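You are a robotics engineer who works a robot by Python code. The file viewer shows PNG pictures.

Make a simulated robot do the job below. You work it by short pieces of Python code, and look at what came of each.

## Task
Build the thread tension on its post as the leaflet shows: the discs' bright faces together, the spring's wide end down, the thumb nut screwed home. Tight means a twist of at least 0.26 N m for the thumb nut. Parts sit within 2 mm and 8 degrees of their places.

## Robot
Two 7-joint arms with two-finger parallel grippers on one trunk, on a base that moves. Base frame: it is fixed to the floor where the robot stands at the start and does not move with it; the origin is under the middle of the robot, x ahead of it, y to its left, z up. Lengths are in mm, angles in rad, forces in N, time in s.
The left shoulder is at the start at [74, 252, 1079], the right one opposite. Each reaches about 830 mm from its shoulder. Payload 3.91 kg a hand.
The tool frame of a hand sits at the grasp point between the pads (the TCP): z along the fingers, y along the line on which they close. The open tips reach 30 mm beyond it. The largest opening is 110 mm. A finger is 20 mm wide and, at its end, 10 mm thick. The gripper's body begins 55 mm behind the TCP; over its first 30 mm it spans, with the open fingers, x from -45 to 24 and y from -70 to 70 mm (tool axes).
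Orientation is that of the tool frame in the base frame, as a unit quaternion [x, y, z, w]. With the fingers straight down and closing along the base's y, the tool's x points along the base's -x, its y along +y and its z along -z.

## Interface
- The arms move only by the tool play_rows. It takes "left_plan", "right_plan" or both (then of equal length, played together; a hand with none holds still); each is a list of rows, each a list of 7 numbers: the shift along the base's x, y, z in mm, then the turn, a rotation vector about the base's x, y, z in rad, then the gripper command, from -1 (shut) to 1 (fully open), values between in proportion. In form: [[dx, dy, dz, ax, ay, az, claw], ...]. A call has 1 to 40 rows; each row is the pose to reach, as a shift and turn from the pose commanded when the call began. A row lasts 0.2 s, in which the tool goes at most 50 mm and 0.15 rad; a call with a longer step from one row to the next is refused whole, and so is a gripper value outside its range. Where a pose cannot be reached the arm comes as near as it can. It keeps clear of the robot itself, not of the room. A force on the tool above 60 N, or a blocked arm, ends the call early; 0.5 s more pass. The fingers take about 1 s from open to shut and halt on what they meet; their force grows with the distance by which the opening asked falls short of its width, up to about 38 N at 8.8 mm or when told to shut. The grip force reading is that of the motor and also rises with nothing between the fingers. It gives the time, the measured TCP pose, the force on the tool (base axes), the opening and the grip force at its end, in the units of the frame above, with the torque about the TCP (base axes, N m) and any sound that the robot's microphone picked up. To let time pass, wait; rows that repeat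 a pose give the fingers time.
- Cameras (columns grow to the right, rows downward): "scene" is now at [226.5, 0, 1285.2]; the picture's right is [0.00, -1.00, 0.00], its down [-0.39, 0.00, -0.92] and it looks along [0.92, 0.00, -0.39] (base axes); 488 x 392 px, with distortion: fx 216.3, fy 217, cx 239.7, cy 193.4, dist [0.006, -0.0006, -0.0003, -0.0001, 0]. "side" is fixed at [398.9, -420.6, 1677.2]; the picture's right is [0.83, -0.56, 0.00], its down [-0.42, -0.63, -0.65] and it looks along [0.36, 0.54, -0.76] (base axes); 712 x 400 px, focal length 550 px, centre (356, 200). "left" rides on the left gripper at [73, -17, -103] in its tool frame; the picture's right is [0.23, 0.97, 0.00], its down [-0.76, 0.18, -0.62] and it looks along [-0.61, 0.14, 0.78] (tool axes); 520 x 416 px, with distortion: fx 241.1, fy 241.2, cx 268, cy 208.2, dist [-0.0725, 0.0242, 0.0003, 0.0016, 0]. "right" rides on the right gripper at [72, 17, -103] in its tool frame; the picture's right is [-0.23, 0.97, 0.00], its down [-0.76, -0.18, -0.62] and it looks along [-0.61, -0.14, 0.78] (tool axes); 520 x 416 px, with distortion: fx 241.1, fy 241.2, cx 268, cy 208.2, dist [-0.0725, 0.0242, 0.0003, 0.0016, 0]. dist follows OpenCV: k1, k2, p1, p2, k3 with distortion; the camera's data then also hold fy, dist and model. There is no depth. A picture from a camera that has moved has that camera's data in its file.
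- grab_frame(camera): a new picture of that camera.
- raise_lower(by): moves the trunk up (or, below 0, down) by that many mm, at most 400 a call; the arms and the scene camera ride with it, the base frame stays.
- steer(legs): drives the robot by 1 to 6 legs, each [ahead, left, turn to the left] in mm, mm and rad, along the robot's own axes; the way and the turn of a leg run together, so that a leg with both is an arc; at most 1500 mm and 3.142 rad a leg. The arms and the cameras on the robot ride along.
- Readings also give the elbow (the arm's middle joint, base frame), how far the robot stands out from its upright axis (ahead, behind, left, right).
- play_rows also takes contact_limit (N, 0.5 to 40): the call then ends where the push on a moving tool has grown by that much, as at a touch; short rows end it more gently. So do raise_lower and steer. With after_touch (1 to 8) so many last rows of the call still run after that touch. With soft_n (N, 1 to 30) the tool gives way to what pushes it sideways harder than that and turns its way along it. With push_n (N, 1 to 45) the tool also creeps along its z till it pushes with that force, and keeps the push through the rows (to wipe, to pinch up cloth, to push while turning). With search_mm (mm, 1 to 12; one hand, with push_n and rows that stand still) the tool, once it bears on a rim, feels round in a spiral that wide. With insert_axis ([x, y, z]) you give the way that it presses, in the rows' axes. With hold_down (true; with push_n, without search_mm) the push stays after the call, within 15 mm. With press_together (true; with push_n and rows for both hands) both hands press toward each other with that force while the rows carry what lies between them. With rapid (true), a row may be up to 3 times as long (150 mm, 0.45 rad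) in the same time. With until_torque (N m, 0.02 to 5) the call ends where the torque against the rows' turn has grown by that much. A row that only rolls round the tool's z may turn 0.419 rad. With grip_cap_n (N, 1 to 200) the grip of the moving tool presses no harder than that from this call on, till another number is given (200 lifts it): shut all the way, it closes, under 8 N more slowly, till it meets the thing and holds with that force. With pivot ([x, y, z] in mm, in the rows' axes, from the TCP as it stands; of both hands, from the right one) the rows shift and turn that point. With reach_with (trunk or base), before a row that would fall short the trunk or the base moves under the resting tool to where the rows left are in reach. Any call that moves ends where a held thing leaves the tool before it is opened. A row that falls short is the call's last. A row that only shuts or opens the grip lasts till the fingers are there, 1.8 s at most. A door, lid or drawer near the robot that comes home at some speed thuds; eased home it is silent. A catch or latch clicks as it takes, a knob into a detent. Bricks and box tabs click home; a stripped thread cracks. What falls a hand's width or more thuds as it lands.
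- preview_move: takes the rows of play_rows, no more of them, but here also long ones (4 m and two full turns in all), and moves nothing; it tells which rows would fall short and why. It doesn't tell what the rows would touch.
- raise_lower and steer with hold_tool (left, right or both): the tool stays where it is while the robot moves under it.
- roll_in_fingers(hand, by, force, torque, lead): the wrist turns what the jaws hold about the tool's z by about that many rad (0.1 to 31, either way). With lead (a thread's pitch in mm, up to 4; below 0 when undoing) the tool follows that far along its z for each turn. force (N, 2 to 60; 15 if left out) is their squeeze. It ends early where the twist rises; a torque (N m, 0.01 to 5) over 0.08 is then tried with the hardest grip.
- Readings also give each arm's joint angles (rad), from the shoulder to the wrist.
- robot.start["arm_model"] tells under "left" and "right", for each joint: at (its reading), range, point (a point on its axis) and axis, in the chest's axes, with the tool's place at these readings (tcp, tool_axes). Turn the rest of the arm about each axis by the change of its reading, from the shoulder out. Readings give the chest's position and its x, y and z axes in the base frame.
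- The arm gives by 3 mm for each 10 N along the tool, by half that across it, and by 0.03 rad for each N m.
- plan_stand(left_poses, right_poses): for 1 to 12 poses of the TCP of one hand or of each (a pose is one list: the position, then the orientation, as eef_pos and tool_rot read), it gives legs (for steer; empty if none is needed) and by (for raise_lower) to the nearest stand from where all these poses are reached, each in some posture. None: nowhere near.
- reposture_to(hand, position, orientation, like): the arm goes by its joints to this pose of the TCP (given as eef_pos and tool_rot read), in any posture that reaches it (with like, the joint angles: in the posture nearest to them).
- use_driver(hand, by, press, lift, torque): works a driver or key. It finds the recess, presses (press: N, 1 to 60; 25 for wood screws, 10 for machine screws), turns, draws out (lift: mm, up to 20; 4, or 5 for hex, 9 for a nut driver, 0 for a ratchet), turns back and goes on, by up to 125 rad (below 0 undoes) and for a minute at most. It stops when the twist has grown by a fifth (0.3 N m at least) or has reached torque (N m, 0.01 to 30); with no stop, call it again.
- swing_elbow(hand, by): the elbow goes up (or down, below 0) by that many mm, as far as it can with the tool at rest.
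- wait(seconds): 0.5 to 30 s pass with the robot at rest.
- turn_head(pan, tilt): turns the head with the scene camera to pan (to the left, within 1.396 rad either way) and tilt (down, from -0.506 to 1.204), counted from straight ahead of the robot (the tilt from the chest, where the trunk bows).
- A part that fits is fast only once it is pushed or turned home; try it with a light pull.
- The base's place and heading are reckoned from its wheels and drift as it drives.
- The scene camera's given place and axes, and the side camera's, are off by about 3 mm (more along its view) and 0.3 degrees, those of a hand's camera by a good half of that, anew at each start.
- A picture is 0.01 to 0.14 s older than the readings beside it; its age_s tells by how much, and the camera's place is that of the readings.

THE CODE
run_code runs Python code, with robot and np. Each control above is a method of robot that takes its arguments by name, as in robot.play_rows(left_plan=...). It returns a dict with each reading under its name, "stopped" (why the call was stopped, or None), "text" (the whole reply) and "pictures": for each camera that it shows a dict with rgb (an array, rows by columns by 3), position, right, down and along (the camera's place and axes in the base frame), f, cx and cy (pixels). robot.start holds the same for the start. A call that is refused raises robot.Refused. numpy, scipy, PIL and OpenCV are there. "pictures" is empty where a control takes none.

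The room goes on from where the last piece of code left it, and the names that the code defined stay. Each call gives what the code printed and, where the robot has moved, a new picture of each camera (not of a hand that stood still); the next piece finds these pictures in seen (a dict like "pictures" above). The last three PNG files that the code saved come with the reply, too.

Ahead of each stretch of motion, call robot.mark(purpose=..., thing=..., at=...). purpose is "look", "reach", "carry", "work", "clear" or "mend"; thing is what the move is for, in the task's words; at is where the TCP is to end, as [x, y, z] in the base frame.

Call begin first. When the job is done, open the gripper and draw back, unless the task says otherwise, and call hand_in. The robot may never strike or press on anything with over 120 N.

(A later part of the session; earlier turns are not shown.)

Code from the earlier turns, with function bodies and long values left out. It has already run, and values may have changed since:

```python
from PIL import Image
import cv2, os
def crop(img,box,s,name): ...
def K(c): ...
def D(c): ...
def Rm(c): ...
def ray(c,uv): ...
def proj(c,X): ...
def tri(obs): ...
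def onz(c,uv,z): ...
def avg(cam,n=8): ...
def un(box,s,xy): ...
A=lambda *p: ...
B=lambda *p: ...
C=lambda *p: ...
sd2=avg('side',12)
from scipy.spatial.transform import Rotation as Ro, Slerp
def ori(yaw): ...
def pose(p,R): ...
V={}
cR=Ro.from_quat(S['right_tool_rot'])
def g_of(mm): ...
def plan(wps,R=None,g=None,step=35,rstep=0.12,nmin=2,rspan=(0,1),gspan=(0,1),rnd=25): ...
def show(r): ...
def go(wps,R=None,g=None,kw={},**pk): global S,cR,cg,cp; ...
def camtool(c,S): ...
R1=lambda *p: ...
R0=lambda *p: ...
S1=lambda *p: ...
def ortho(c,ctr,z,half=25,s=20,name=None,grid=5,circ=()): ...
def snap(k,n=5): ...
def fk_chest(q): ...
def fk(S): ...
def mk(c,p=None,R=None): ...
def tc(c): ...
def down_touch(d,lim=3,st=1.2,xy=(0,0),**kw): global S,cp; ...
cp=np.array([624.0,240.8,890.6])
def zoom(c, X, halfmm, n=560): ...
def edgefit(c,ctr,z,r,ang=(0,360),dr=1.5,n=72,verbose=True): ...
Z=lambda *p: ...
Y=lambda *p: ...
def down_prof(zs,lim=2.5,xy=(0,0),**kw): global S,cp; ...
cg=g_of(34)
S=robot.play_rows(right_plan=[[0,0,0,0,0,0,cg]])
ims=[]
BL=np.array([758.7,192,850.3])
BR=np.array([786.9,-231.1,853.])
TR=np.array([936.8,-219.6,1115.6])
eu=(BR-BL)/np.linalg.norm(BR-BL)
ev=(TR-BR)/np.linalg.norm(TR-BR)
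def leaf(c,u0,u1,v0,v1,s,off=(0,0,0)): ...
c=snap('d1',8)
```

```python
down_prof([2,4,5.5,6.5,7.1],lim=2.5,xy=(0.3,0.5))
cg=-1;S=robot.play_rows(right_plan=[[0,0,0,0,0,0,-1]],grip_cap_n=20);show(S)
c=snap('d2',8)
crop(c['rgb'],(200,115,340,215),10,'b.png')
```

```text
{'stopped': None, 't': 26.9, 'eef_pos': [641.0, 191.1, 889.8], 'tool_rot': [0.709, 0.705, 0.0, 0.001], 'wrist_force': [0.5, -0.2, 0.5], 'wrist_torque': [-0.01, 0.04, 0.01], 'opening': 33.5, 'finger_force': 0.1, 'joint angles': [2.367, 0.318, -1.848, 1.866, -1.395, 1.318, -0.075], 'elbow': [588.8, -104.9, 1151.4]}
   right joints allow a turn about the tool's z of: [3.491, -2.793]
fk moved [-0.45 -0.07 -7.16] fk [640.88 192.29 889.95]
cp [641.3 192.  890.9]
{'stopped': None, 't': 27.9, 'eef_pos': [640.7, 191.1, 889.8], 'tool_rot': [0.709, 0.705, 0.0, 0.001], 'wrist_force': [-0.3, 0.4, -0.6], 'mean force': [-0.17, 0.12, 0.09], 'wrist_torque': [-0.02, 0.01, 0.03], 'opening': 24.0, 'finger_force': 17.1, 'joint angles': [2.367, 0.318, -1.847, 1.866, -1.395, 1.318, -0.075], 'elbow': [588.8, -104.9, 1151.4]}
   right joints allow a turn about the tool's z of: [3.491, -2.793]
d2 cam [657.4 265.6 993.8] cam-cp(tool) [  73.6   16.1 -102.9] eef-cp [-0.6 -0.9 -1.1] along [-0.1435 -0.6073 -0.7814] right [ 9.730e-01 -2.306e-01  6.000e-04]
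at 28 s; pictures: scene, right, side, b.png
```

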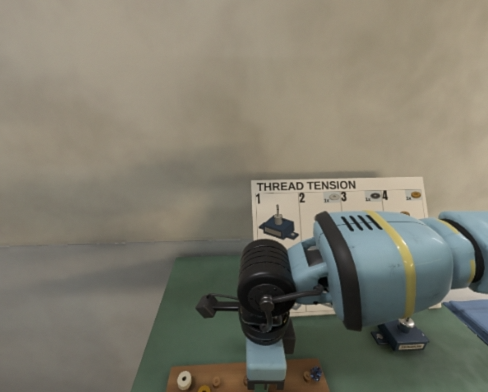

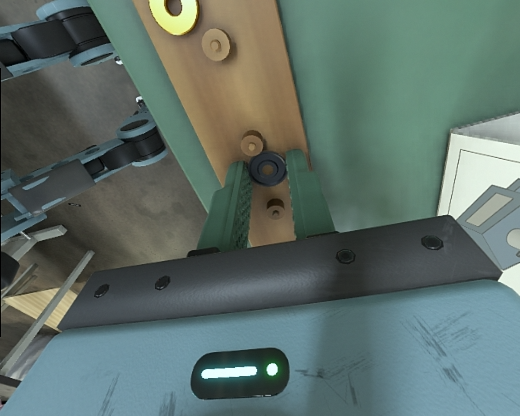

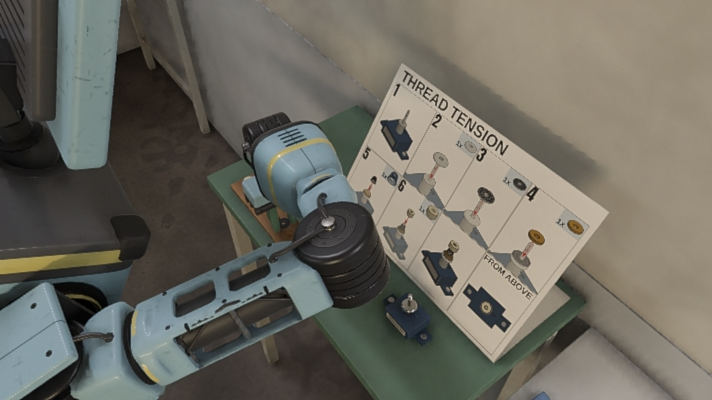

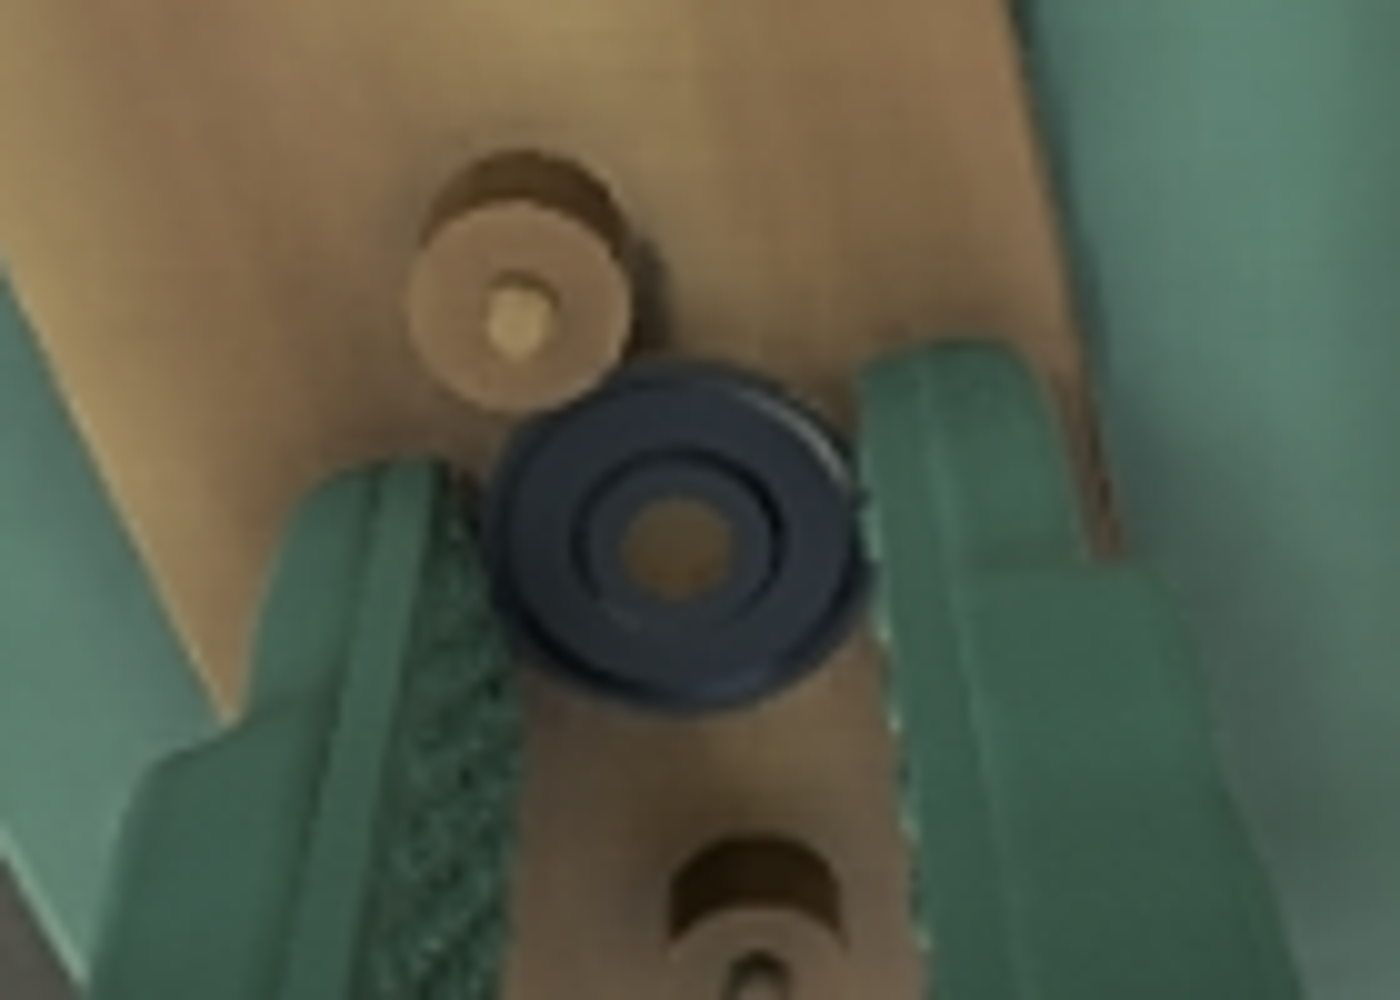

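```python
T=tc(V['d2']); h,_=edgefit(T,(1,0),26.5,3.3,dr=.8)
robot.mark(purpose='carry',thing='second disc (bright face down)',at=[716.7,-95,930])
go([[641.3,192,935],[686,20,968]],step=38)
c=snap('d3',12)
T=tc(c); h,_=edgefit(T,(1,0),26.5,3.3,dr=.8)
POST=np.array([716.7,-94.1])
if S['right_opening']>22 and not S['stopped']:
    t=POST-cR.apply([h[0],h[1],0])[:2]
    go([[t[0],t[1],976],[t[0],t[1],961]],step=30,rnd=10,nmin=6)
    c=snap('d4',10);print(fk(S)[0])
    crop(c['rgb'],(215,85,315,195),12,'b.png')
    a_=ortho(mk(V['r7']),(717,-74),875,half=35,s=10,grid=10);b_=ortho(mk(c),(717,-74),875,half=35,s=10,grid=10)
    Image.fromarray(np.hstack([a_,b_])).save('c.png')
Image.fromarray(zoom(mk(V['d3']),[643,98,868],22,1000)[0]).save('a.png')
```

```text
z 26.5 ctr [ 1.04 -0.07] r 3.391 mad 0.088
{'stopped': None, 't': 30.0, 'eef_pos': [687.3, 18.1, 968.1], 'tool_rot': [0.709, 0.705, 0.0, 0.001], 'wrist_force': [0.2, 0.3, -1.0], 'wrist_torque': [0.01, -0.02, 0.01], 'opening': 24.0, 'finger_force': 17.1, 'joint angles': [2.491, 0.768, -1.81, 1.881, -1.309, 1.515, -0.492], 'elbow': [513.4, -235.1, 1168.8]}
   right joints allow a turn about the tool's z of: [3.665, -2.443]
d3 cam [ 704.    91.3 1071.1] cam-cp(tool) [  71.3   18.  -103.1] eef-cp [ 1.3 -1.9  0.1] along [-0.1427 -0.6059 -0.7826] right [ 9.732e-01 -2.301e-01  6.000e-04]
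z 26.5 ctr [1.08 0.01] r 3.303 mad 0.139
{'stopped': None, 't': 31.5, 'eef_pos': [717.7, -96.3, 960.6], 'tool_rot': [0.709, 0.705, 0.0, 0.001], 'wrist_force': [0.3, -0.2, 0.3], 'wrist_torque': [0.02, 0.02, 0.01], 'opening': 24.0, 'finger_force': 16.8, 'joint angles': [2.48, 0.965, -1.843, 1.747, -1.365, 1.564, -0.815], 'elbow': [472.7, -284.7, 1148.0]}
   right joints allow a turn about the tool's z of: [3.84, -2.094]
d4 cam [ 734.   -23.8 1065.1] cam-cp(tool) [  71.38   17.31 -104.1 ] eef-cp [ 1.01 -1.12 -0.4 ] along [-0.1431 -0.6061 -0.7824] right [ 9.733e-01 -2.295e-01 -3.000e-04]
[717.48283704 -94.62013534 962.0652301 ]
at 32 s; pictures: scene, right, side, b.png, c.png, a.png
```

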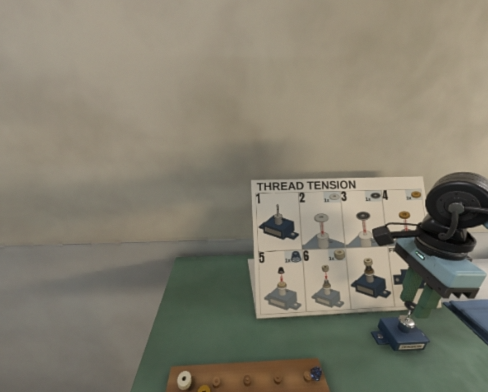

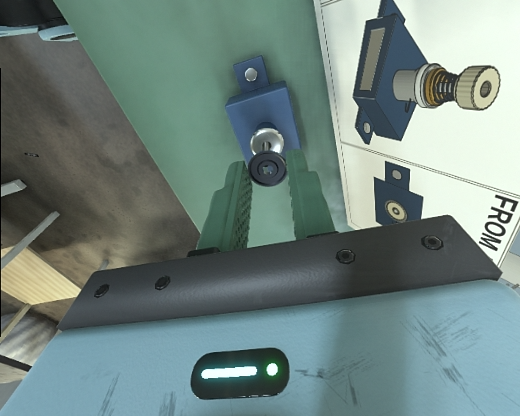

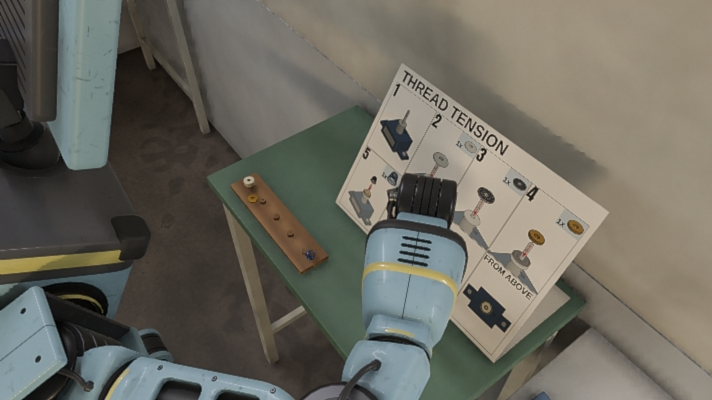

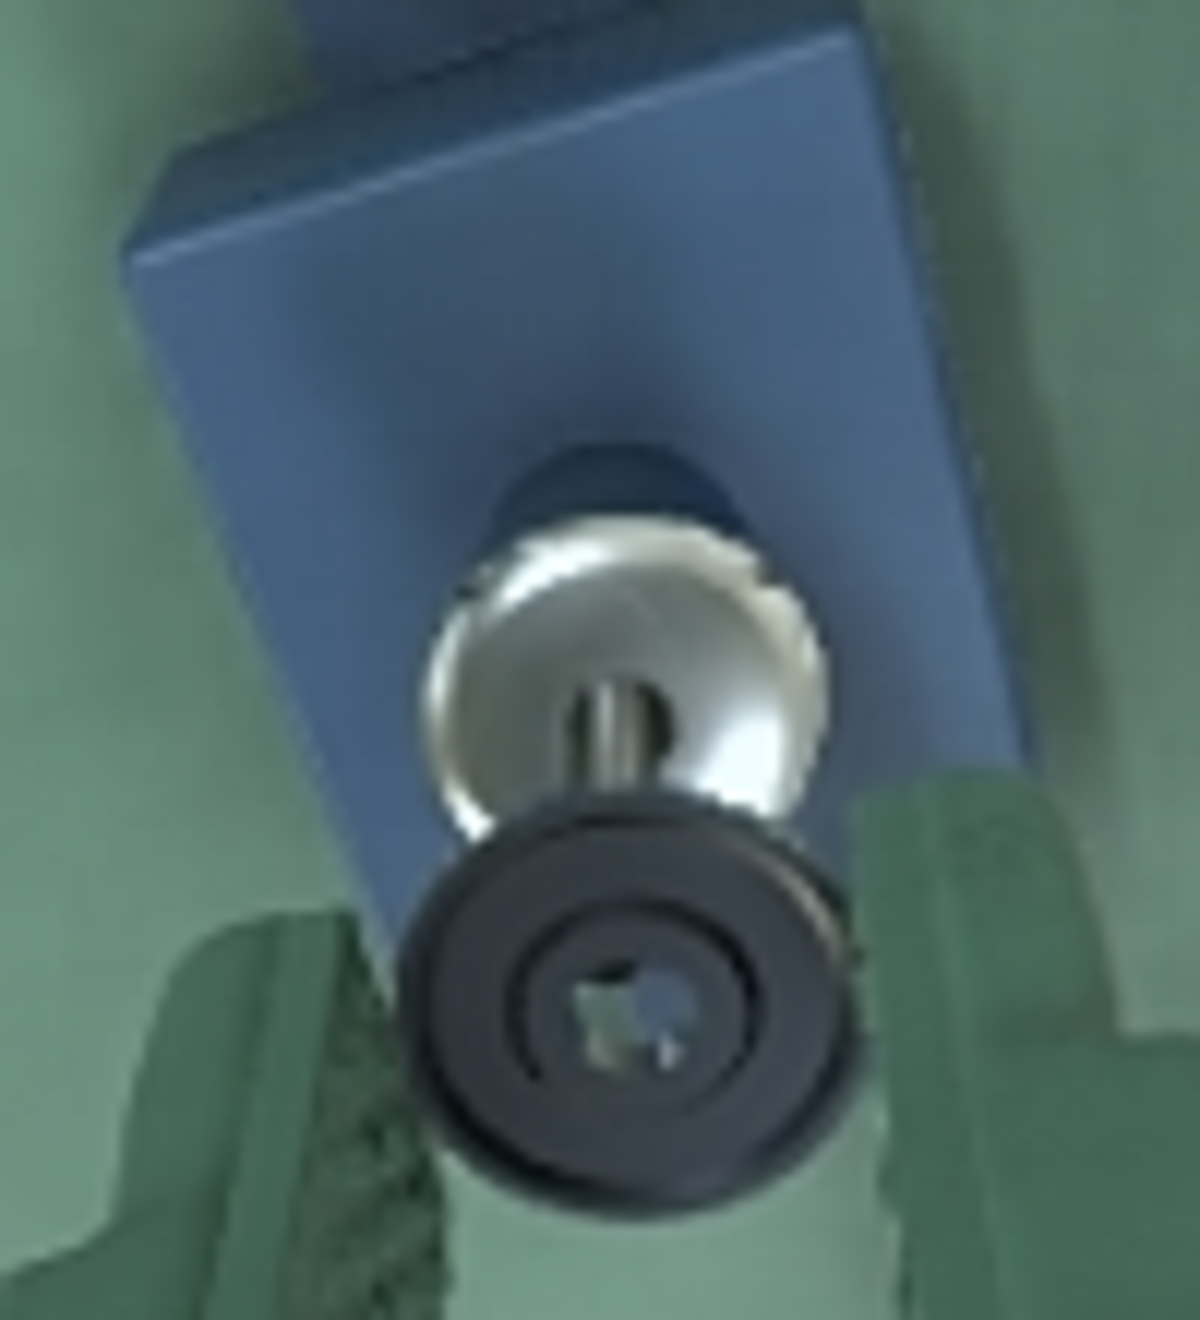

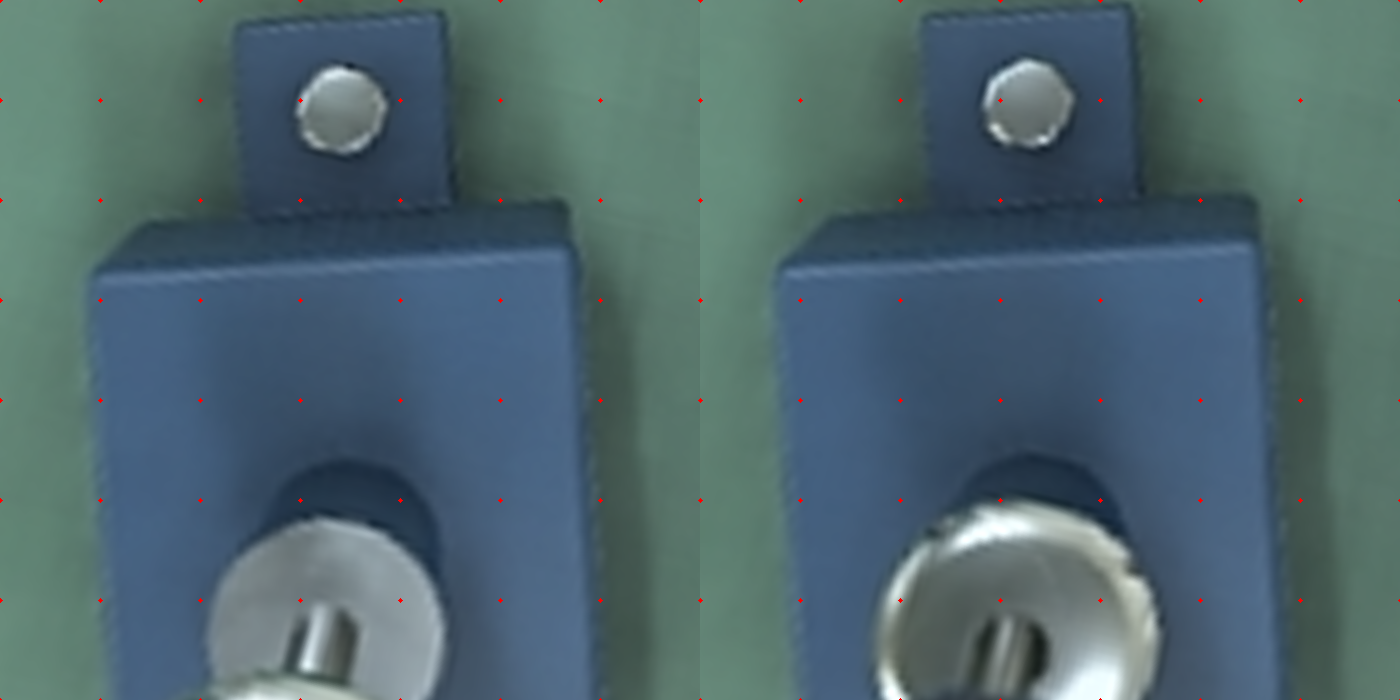

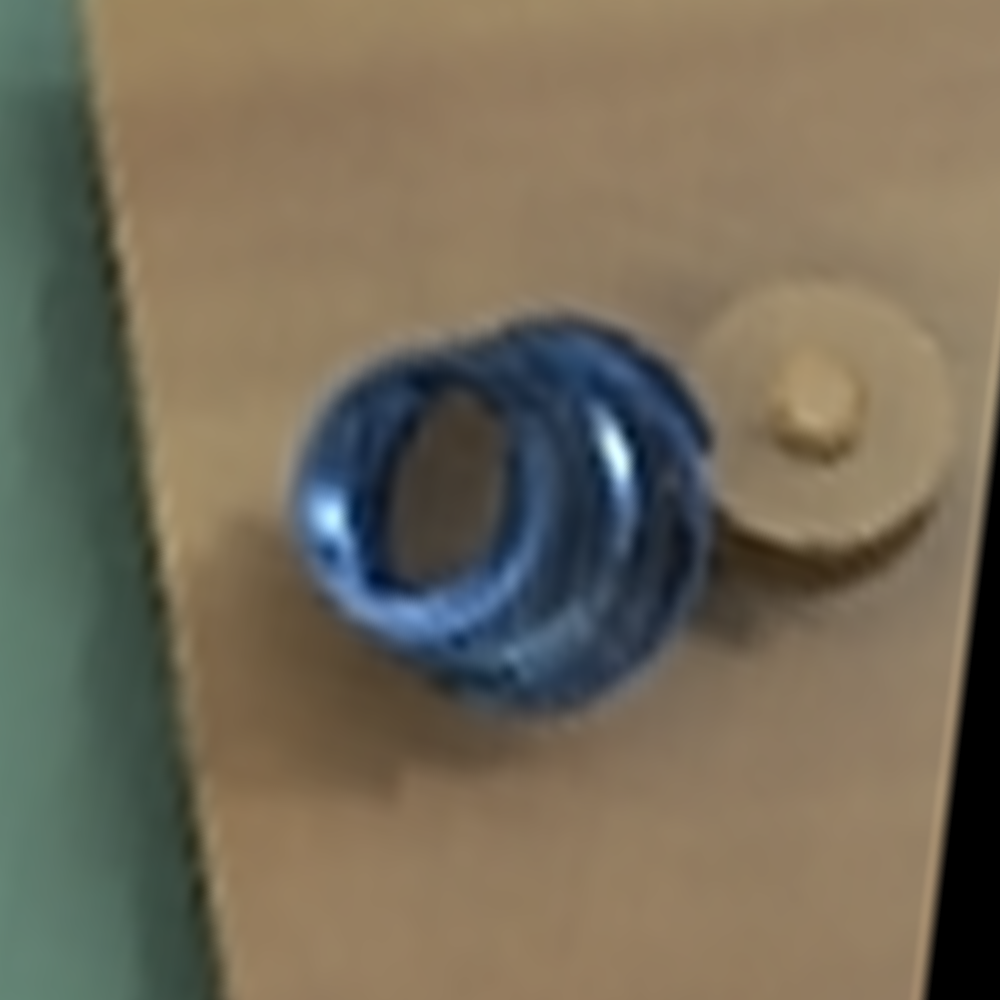

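```python
def postxy(c):
    ims=[]
    for cc in(mk(V['r7']),mk(c)):
        im=ortho(cc,(717,-74),875,half=35,s=10,grid=0).astype(np.float32)
        f=np.log((im[...,1]+5)/(im[...,2]+5))+0.5*np.log(im.mean(2)+5); ims.append(cv2.GaussianBlur(f,(0,0),3))
    tpl=ims[0][185:440,50:640]; res=cv2.matchTemplate(ims[1],tpl,cv2.TM_CCOEFF_NORMED);_,m,_,(x,y)=cv2.minMaxLoc(res)
    p=np.array([716.77+(x-50)/10,-94.1-(y-185)/10]); print('post',p,'score',round(m,3)); return p
e=postxy(V['d4'])-(cp+cR.apply([h[0],h[1],0]))[:2];print(e)
down_prof([1,2],xy=e)
c=snap('d5',6); e=postxy(c)-(cp+cR.apply([h[0],h[1],0]))[:2];print(e)
if np.linalg.norm(e)<0.8:
    down_prof(list(np.arange(1,9,1.0))+list(np.arange(10.5,26,2.5))+list(np.arange(27,34.1,1)),lim=2.5,xy=e*0.7)
    c=snap('d6',6)
crop(c['rgb'],(215,95,315,205),11,'b.png')
```

```text
post [715.47 -93.4 ] score 0.996
[-1.23  0.7 ]
{'stopped': None, 't': 32.2, 'eef_pos': [716.3, -95.7, 959.2], 'tool_rot': [0.709, 0.705, 0.0, 0.001], 'wrist_force': [-0.2, -0.5, -0.7], 'wrist_torque': [-0.01, 0.03, 0.05], 'opening': 24.0, 'finger_force': 17.0, 'joint angles': [2.477, 0.969, -1.843, 1.756, -1.368, 1.56, -0.81], 'elbow': [472.7, -284.3, 1146.8]}
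   right joints allow a turn about the tool's z of: [3.84, -2.094]
fk moved [-1.59  0.53 -2.  ] fk [715.89 -94.09 960.07]
cp [715.46 -94.48 959.  ]
d5 cam [ 732.5  -23.2 1062.8] cam-cp(tool) [  71.28   17.04 -103.8 ] eef-cp [ 0.84 -1.22  0.2 ] along [-0.1422 -0.6061 -0.7826] right [ 0.9731 -0.2304  0.0015]
post [715.87 -92.8 ] score 0.996
[0.4 0.6]
{'stopped': "stopped in row 21 (right hand): the force on the tool changed by as much as was asked; the commanded pose now lies on the row's line, as far along as the tool got", 't': 37.0, 'eef_pos': [717.0, -94.6, 928.9], 'tool_rot': [0.709, 0.705, 0.0, 0.001], 'wrist_force': [0.4, 0.6, 0.1], 'wrist_torque': [0.01, -0.04, 0.02], 'opening': 24.0, 'finger_force': 16.9, 'joint angles': [2.419, 0.972, -1.855, 1.77, -1.412, 1.506, -0.799], 'elbow': [475.8, -286.3, 1132.4]}
   right joints allow a turn about the tool's z of: [3.84, -2.094]
   stopped in row 21 (right hand): the force on the tool changed by as much as was asked; the commanded pose now lies on the row's line, as far along as the tool got
fk moved [  0.68   1.14 -30.66] fk [716.58 -92.95 929.41]
cp [715.74 -94.06 928.34]
d6 cam [ 733.8  -20.7 1033.1] cam-cp(tool) [  73.36   18.06 -104.76] eef-cp [ 1.26 -0.54  0.56] along [-0.1423 -0.6064 -0.7823] right [ 0.9731 -0.2304  0.0016]
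at 37 s; pictures: scene, right, side, b.png
```

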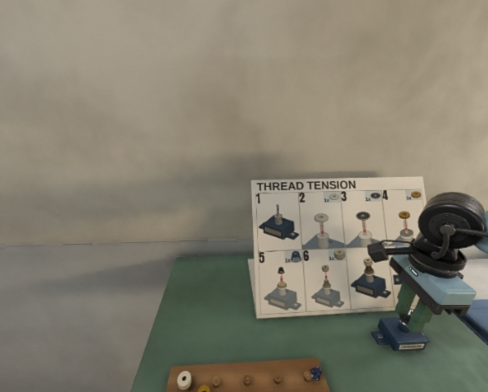

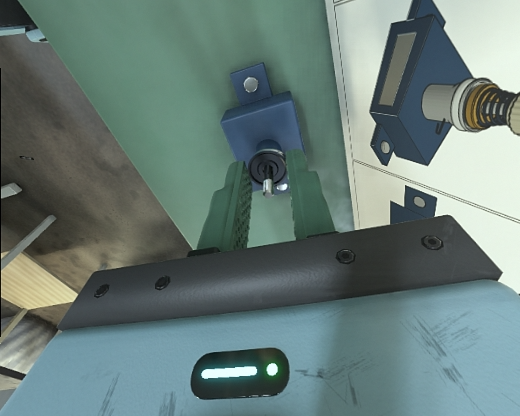

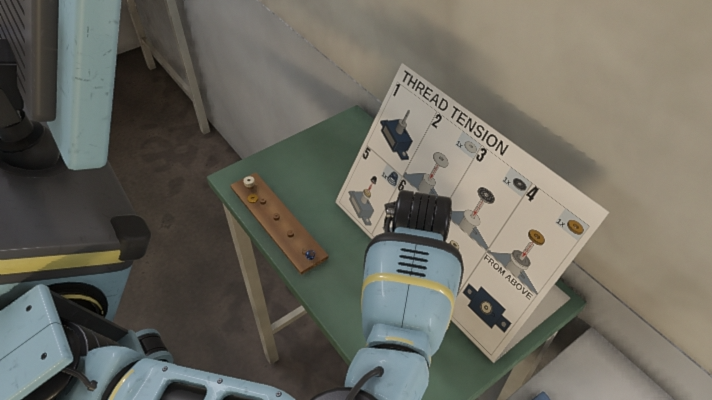

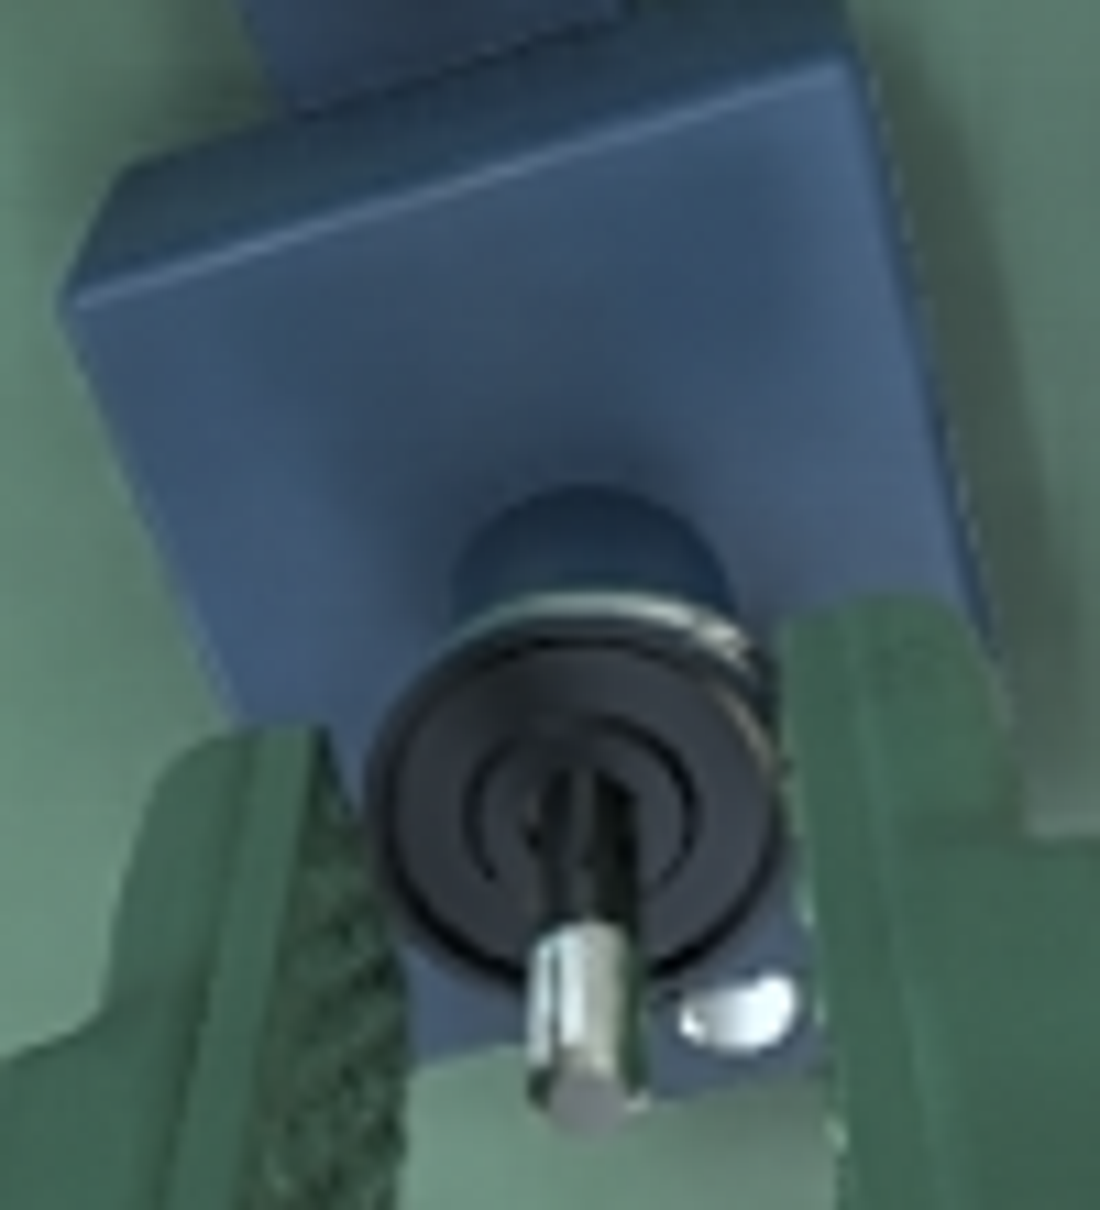

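```python
robot.mark(purpose='clear',thing='second disc (bright face down)',at=[cp[0],cp[1],cp[2]])
cg=g_of(32);S=robot.play_rows(right_plan=[[0,0,0,0,0,0,cg]])
robot.mark(purpose='reach',thing='brass washer',at=[617.7,281.5,890.5])
go([[cp[0],cp[1],980],[617.5,281.5,940],[617.5,281.5,902]],step=44,rnd=20)
c=snap('w1',8);print(fk(S)[0])
crop(c['rgb'],(200,95,340,215),10,'b.png')
edgefit(mk(c),(617.7,280.3),863.5,10,ang=(170,370))
ortho(mk(c),(617.5,281.5),863.5,half=25,s=20,name='a.png');
```

```text
{'stopped': None, 't': 40.8, 'eef_pos': [616.5, 282.4, 901.9], 'tool_rot': [0.709, 0.705, 0.0, 0.001], 'wrist_force': [-0.1, -0.9, 0.5], 'wrist_torque': [0.01, 0.02, -0.01], 'opening': 32.3, 'finger_force': 0.1, 'joint angles': [2.356, 0.068, -1.777, 1.717, -1.356, 1.354, 0.035], 'elbow': [595.3, -20.3, 1154.7]}
   right joints allow a turn about the tool's z of: [3.316, -2.967]
w1 cam [ 634.   355.  1006.9] cam-cp(tool) [  73.5   16.5 -104.9] eef-cp [-1.   0.9 -0.1] along [-0.1444 -0.6068 -0.7816] right [ 9.730e-01 -2.307e-01 -6.000e-04]
[616.95287723 282.28484178 902.46711074]
z 863.5 ctr [620.25 280.27] r 10.314 mad 0.093
at 41 s; pictures: scene, right, side, b.png, a.png
```

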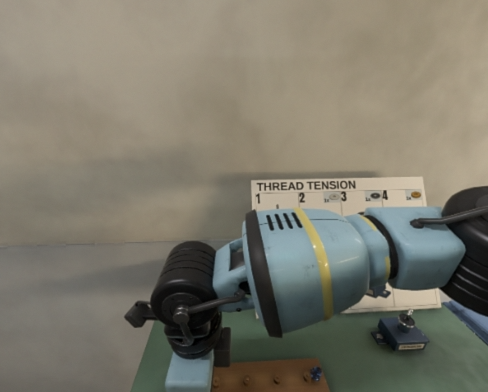

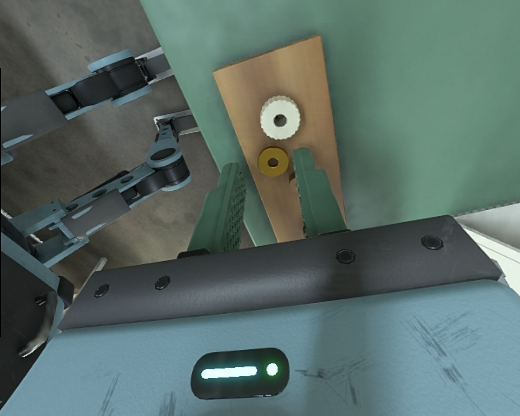

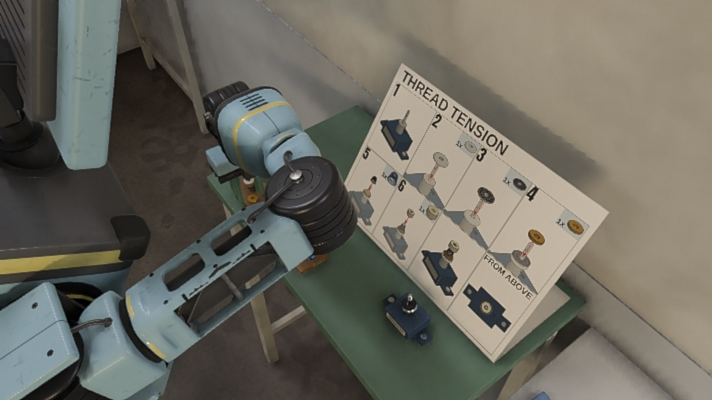

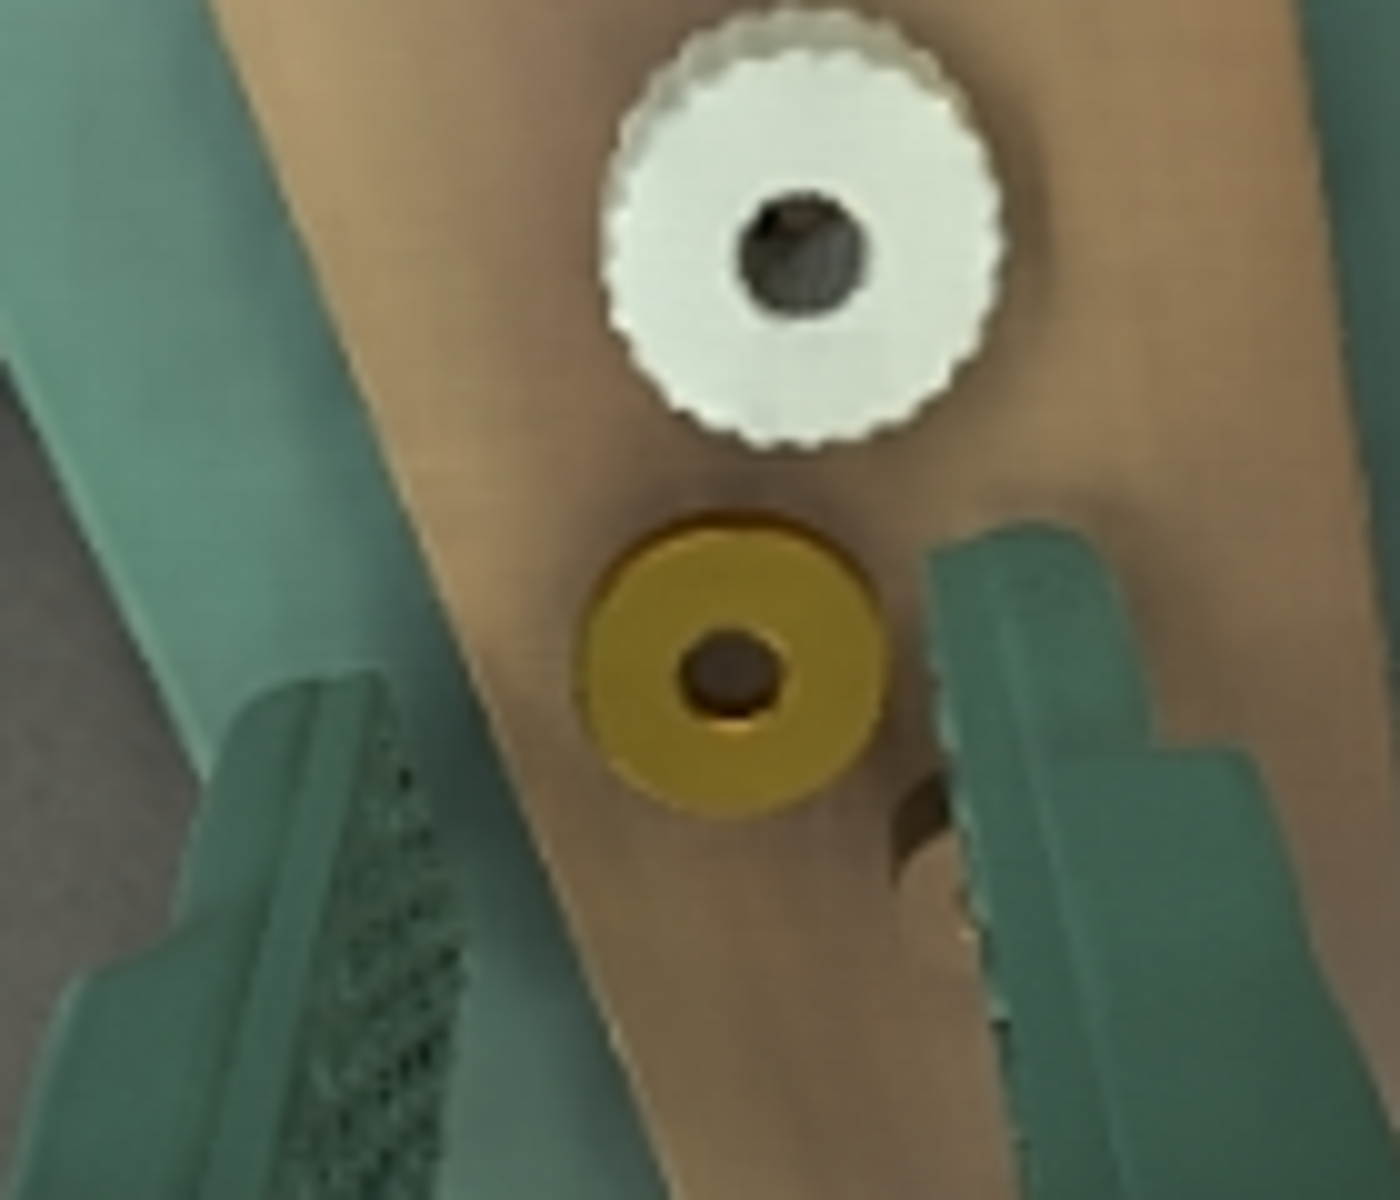

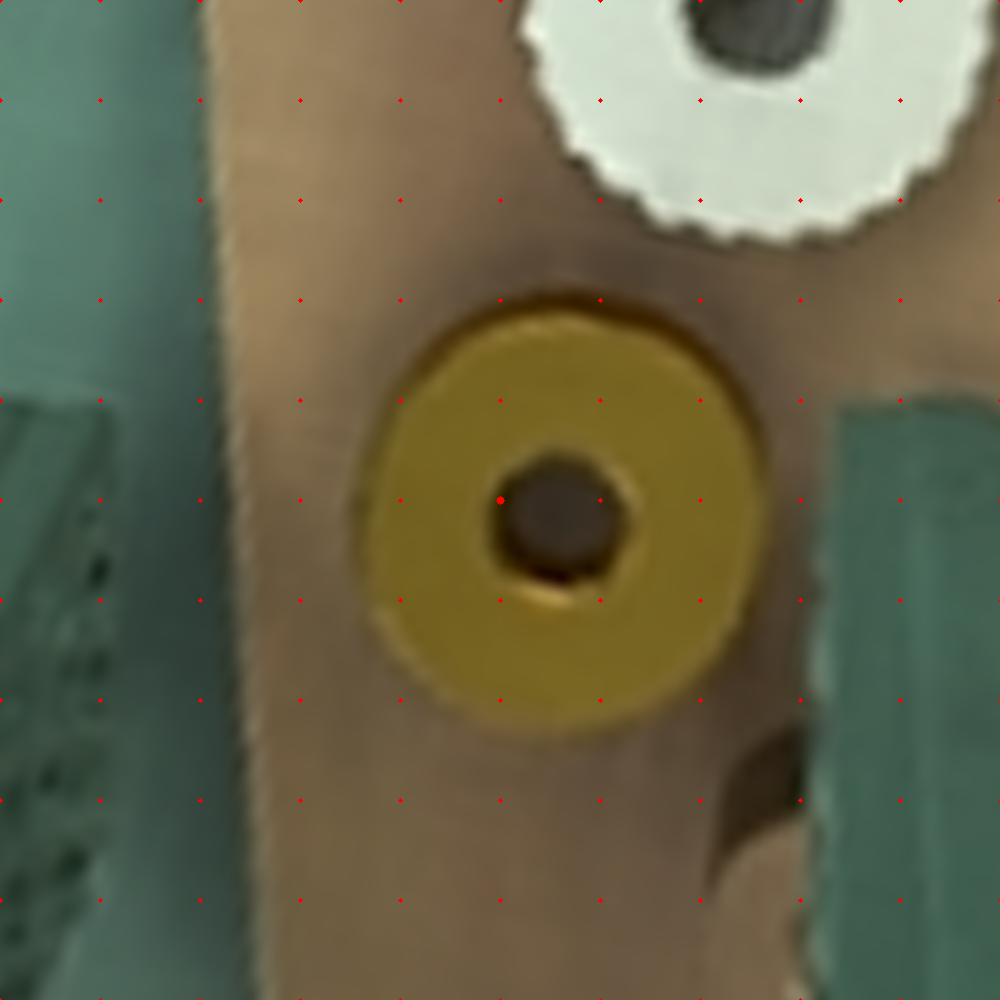

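```python
r=down_prof([2,4.5,7,9,10.5,11.5,12.3],lim=2.5,xy=(2.5,-0.2))
dz=0.8 if r['stopped'] else 0
cg=-1;S=robot.play_rows(right_plan=([[0,0,dz,0,0,0,g_of(32)]] if dz else [])+[[0,0,dz,0,0,0,-1]],grip_cap_n=20);show(S);cp[2]+=dz
c=snap('w2',8)
crop(c['rgb'],(200,95,340,215),10,'b.png')
h,_=edgefit(tc(c),(-0.5,0),26.5,3.4,dr=.8)
```

```text
{'stopped': None, 't': 42.4, 'eef_pos': [621.2, 281.4, 890.0], 'tool_rot': [0.709, 0.705, 0.0, 0.001], 'wrist_force': [-0.5, 0.3, 0.1], 'wrist_torque': [0.04, -0.03, 0.02], 'opening': 32.3, 'finger_force': 0.1, 'joint angles': [2.356, 0.061, -1.808, 1.707, -1.36, 1.325, 0.024], 'elbow': [597.2, -18.1, 1147.7]}
   right joints allow a turn about the tool's z of: [3.316, -2.967]
fk moved [ 3.84 -0.08 -9.78] fk [620.79 282.21 892.69]
cp [620.  281.3 889.7]
{'stopped': None, 't': 43.4, 'eef_pos': [621.2, 281.3, 889.9], 'tool_rot': [0.709, 0.705, 0.0, 0.001], 'wrist_force': [1.1, 0.0, 0.4], 'mean force': [-0.13, 0.0, -0.18], 'wrist_torque': [-0.01, 0.0, -0.02], 'opening': 19.6, 'finger_force': 17.2, 'joint angles': [2.356, 0.061, -1.808, 1.707, -1.36, 1.325, 0.024], 'elbow': [595.9, -16.3, 1147.6]}
   right joints allow a turn about the tool's z of: [3.316, -2.967]
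w2 cam [638.  354.8 994.2] cam-cp(tool) [  73.5   18.  -104.5] eef-cp [1.2 0.  0.2] along [-0.1422 -0.6066 -0.7822] right [ 0.973  -0.2307  0.0019]
z 26.5 ctr [-1.22 -0.43] r 3.491 mad 0.117
at 43 s; pictures: scene, right, side, b.png
```

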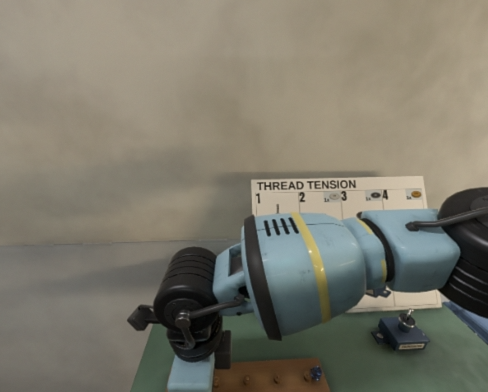

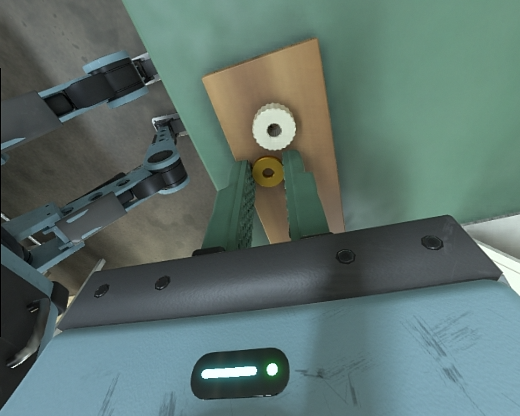

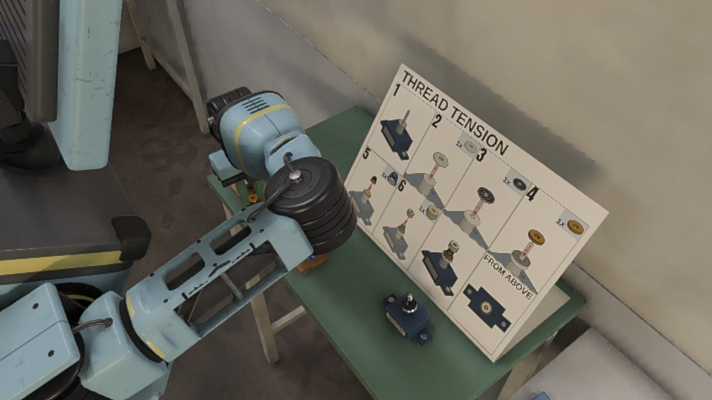

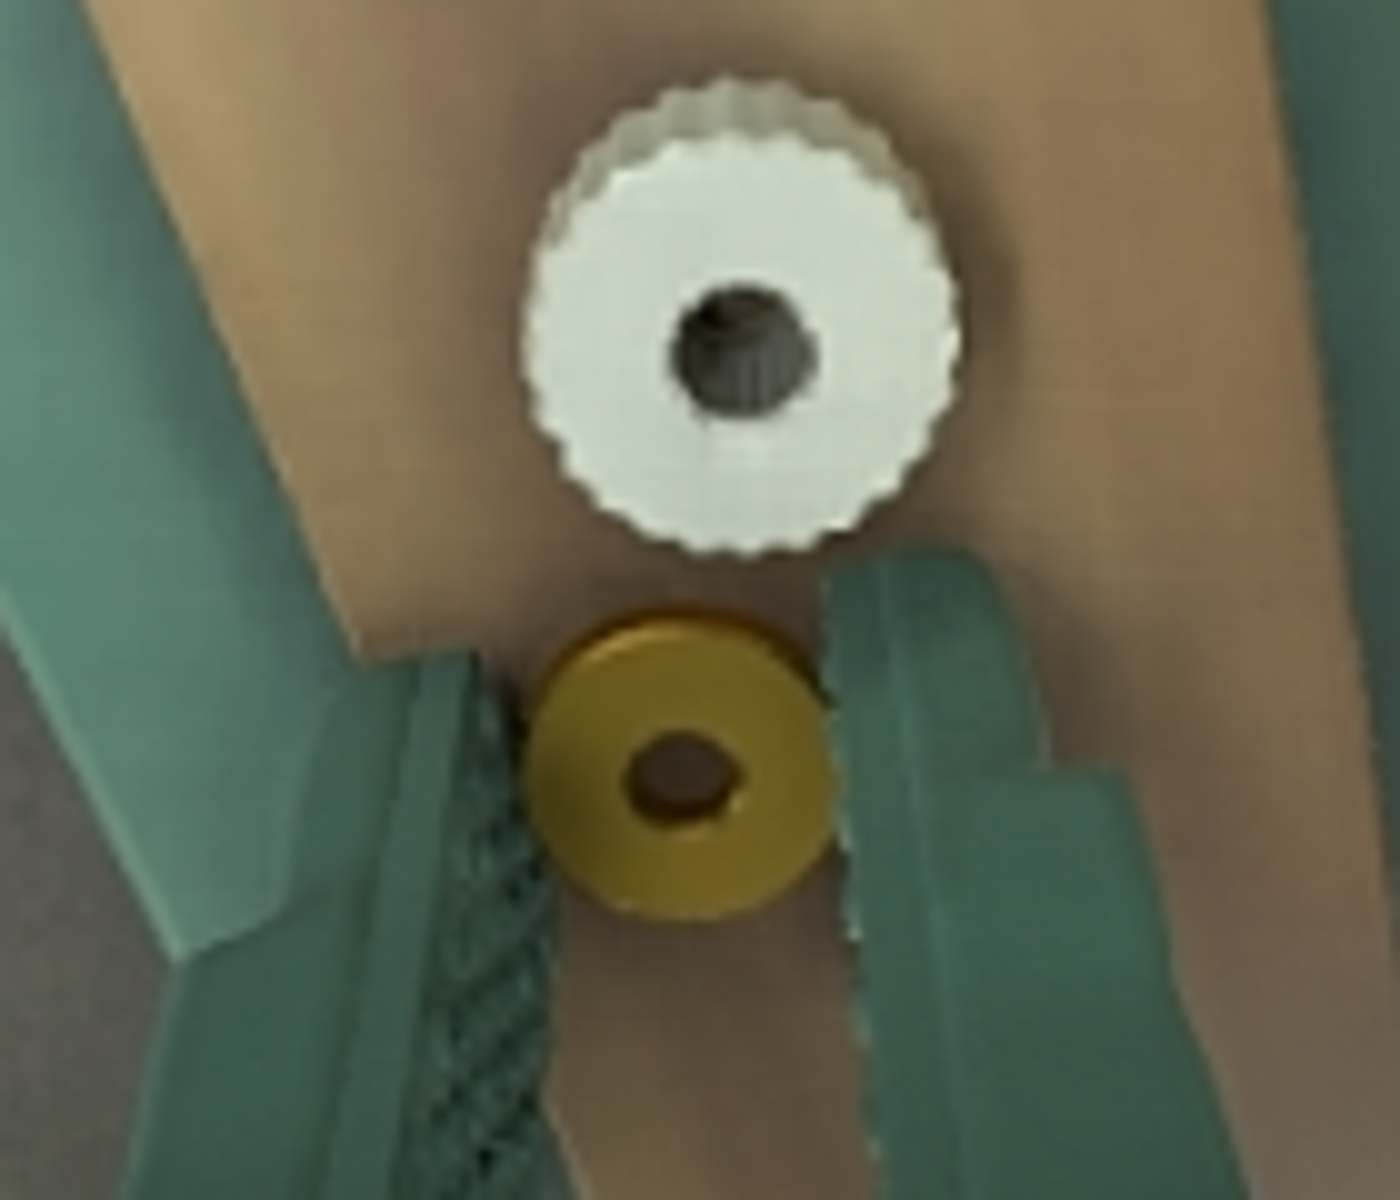

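```python
def fk(S):
    p,R=fk_chest(S['right_joint angles']); C_=Ro.from_matrix(np.array(S['chest axes']).T); return np.array(S['chest position'])+[0.7,0.6,-0.3]+C_.apply(p),C_*R
for k in V:
    if 'cp' in V[k]: print(k,V[k]['S']['chest position'],fk(V[k]['S'])[0].round(1),(fk(V[k]['S'])[0]-V[k]['cp']).round(1))
robot.mark(purpose='carry',thing='brass washer',at=[716,-92,932])
t=np.array([716.2,-93.0])-cR.apply([h[0],h[1],0])[:2]
go([[620,281.3,940],[t[0],t[1],980],[t[0],t[1],961]],step=40,rnd=16)
c=snap('w3',10);print(fk(S)[0])
h2,_=edgefit(tc(c),h,26.5,3.4,dr=.8)
e=postxy(c)-(cp+cR.apply([h[0],h[1],0]))[:2];print(e)
crop(c['rgb'],(215,95,315,205),11,'b.png')
```

```text
r1 [252.8, 224.9, 1089.5] [629.2 248.7 946.3] [ 1.   0.7 -0.5]
r2 [252.7, 224.9, 1089.5] [624.  241.2 896.6] [ 1.  -0.1 -1.4]
r3 [252.7, 224.9, 1089.5] [624.6 241.2 889.5] [ 1.6 -0.1 -1.4]
r4 [252.8, 224.9, 1089.5] [625.  241.  890.3] [ 1.7 -0.3 -0.6]
r5 [252.7, 224.6, 1089.9] [667.6  76.5 964.4] [-0.4  1.5 -0.6]
r6 [252.8, 225.0, 1089.9] [ 716.1  -97.9 1001.6] [-0.4  1.1  1.6]
r7 [253.0, 223.8, 1088.9] [716.8 -96.3 961.1] [-0.2  0.7  0.1]
r8 [253.0, 223.9, 1088.9] [717.5 -96.7 926.6] [0.7 0.1 0.2]
r9 [253.0, 223.8, 1089.0] [717.5 -96.8 926.7] [0.7 0.  0.2]
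d1 [252.9, 223.8, 1089.3] [641.4 191.3 896.9] [ 0.4 -0.2 -1.1]
d2 [253.0, 223.8, 1089.2] [641.1 191.5 889.9] [-0.2 -0.5 -1. ]
d3 [253.0, 223.9, 1089.2] [687.4  18.7 968.1] [ 1.4 -1.3  0.1]
d4 [253.2, 223.8, 1088.7] [717.8 -95.7 960.8] [ 1.1 -0.5 -0.2]
d5 [253.1, 223.8, 1088.7] [716.1 -95.2 958.9] [ 0.6 -0.7 -0.1]
d6 [253.0, 223.9, 1088.7] [716.7 -93.9 928.3] [ 0.9  0.1 -0.1]
w1 [253.0, 223.8, 1089.1] [617.1 281.2 902. ] [-0.4 -0.3 -0. ]
w2 [253.6, 224.8, 1087.3] [621.2 282.1 889.8] [1.2 0.8 0.1]
{'stopped': None, 't': 46.8, 'eef_pos': [717.0, -91.4, 961.9], 'tool_rot': [0.709, 0.705, 0.0, 0.001], 'wrist_force': [0.4, -0.3, 0.4], 'wrist_torque': [0.0, -0.01, 0.03], 'opening': 19.6, 'finger_force': 17.1, 'joint angles': [2.468, 0.958, -1.829, 1.751, -1.368, 1.569, -0.803], 'elbow': [472.8, -284.1, 1143.9]}
   right joints allow a turn about the tool's z of: [3.84, -2.094]
w3 cam [ 734.1  -19.  1065.6] cam-cp(tool) [  72.78   17.47 -104.6 ] eef-cp [0.37 0.38 0.9 ] along [-0.1414 -0.6072 -0.7818] right [ 0.9732 -0.2302  0.0028]
[717.11926869 -89.94174072 959.75231416]
z 26.5 ctr [-1.28 -0.35] r 3.606 mad 0.126
post [715.87 -94.  ] score 0.993
[-0.33 -1.  ]
at 47 s; pictures: scene, right, side, b.png
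```

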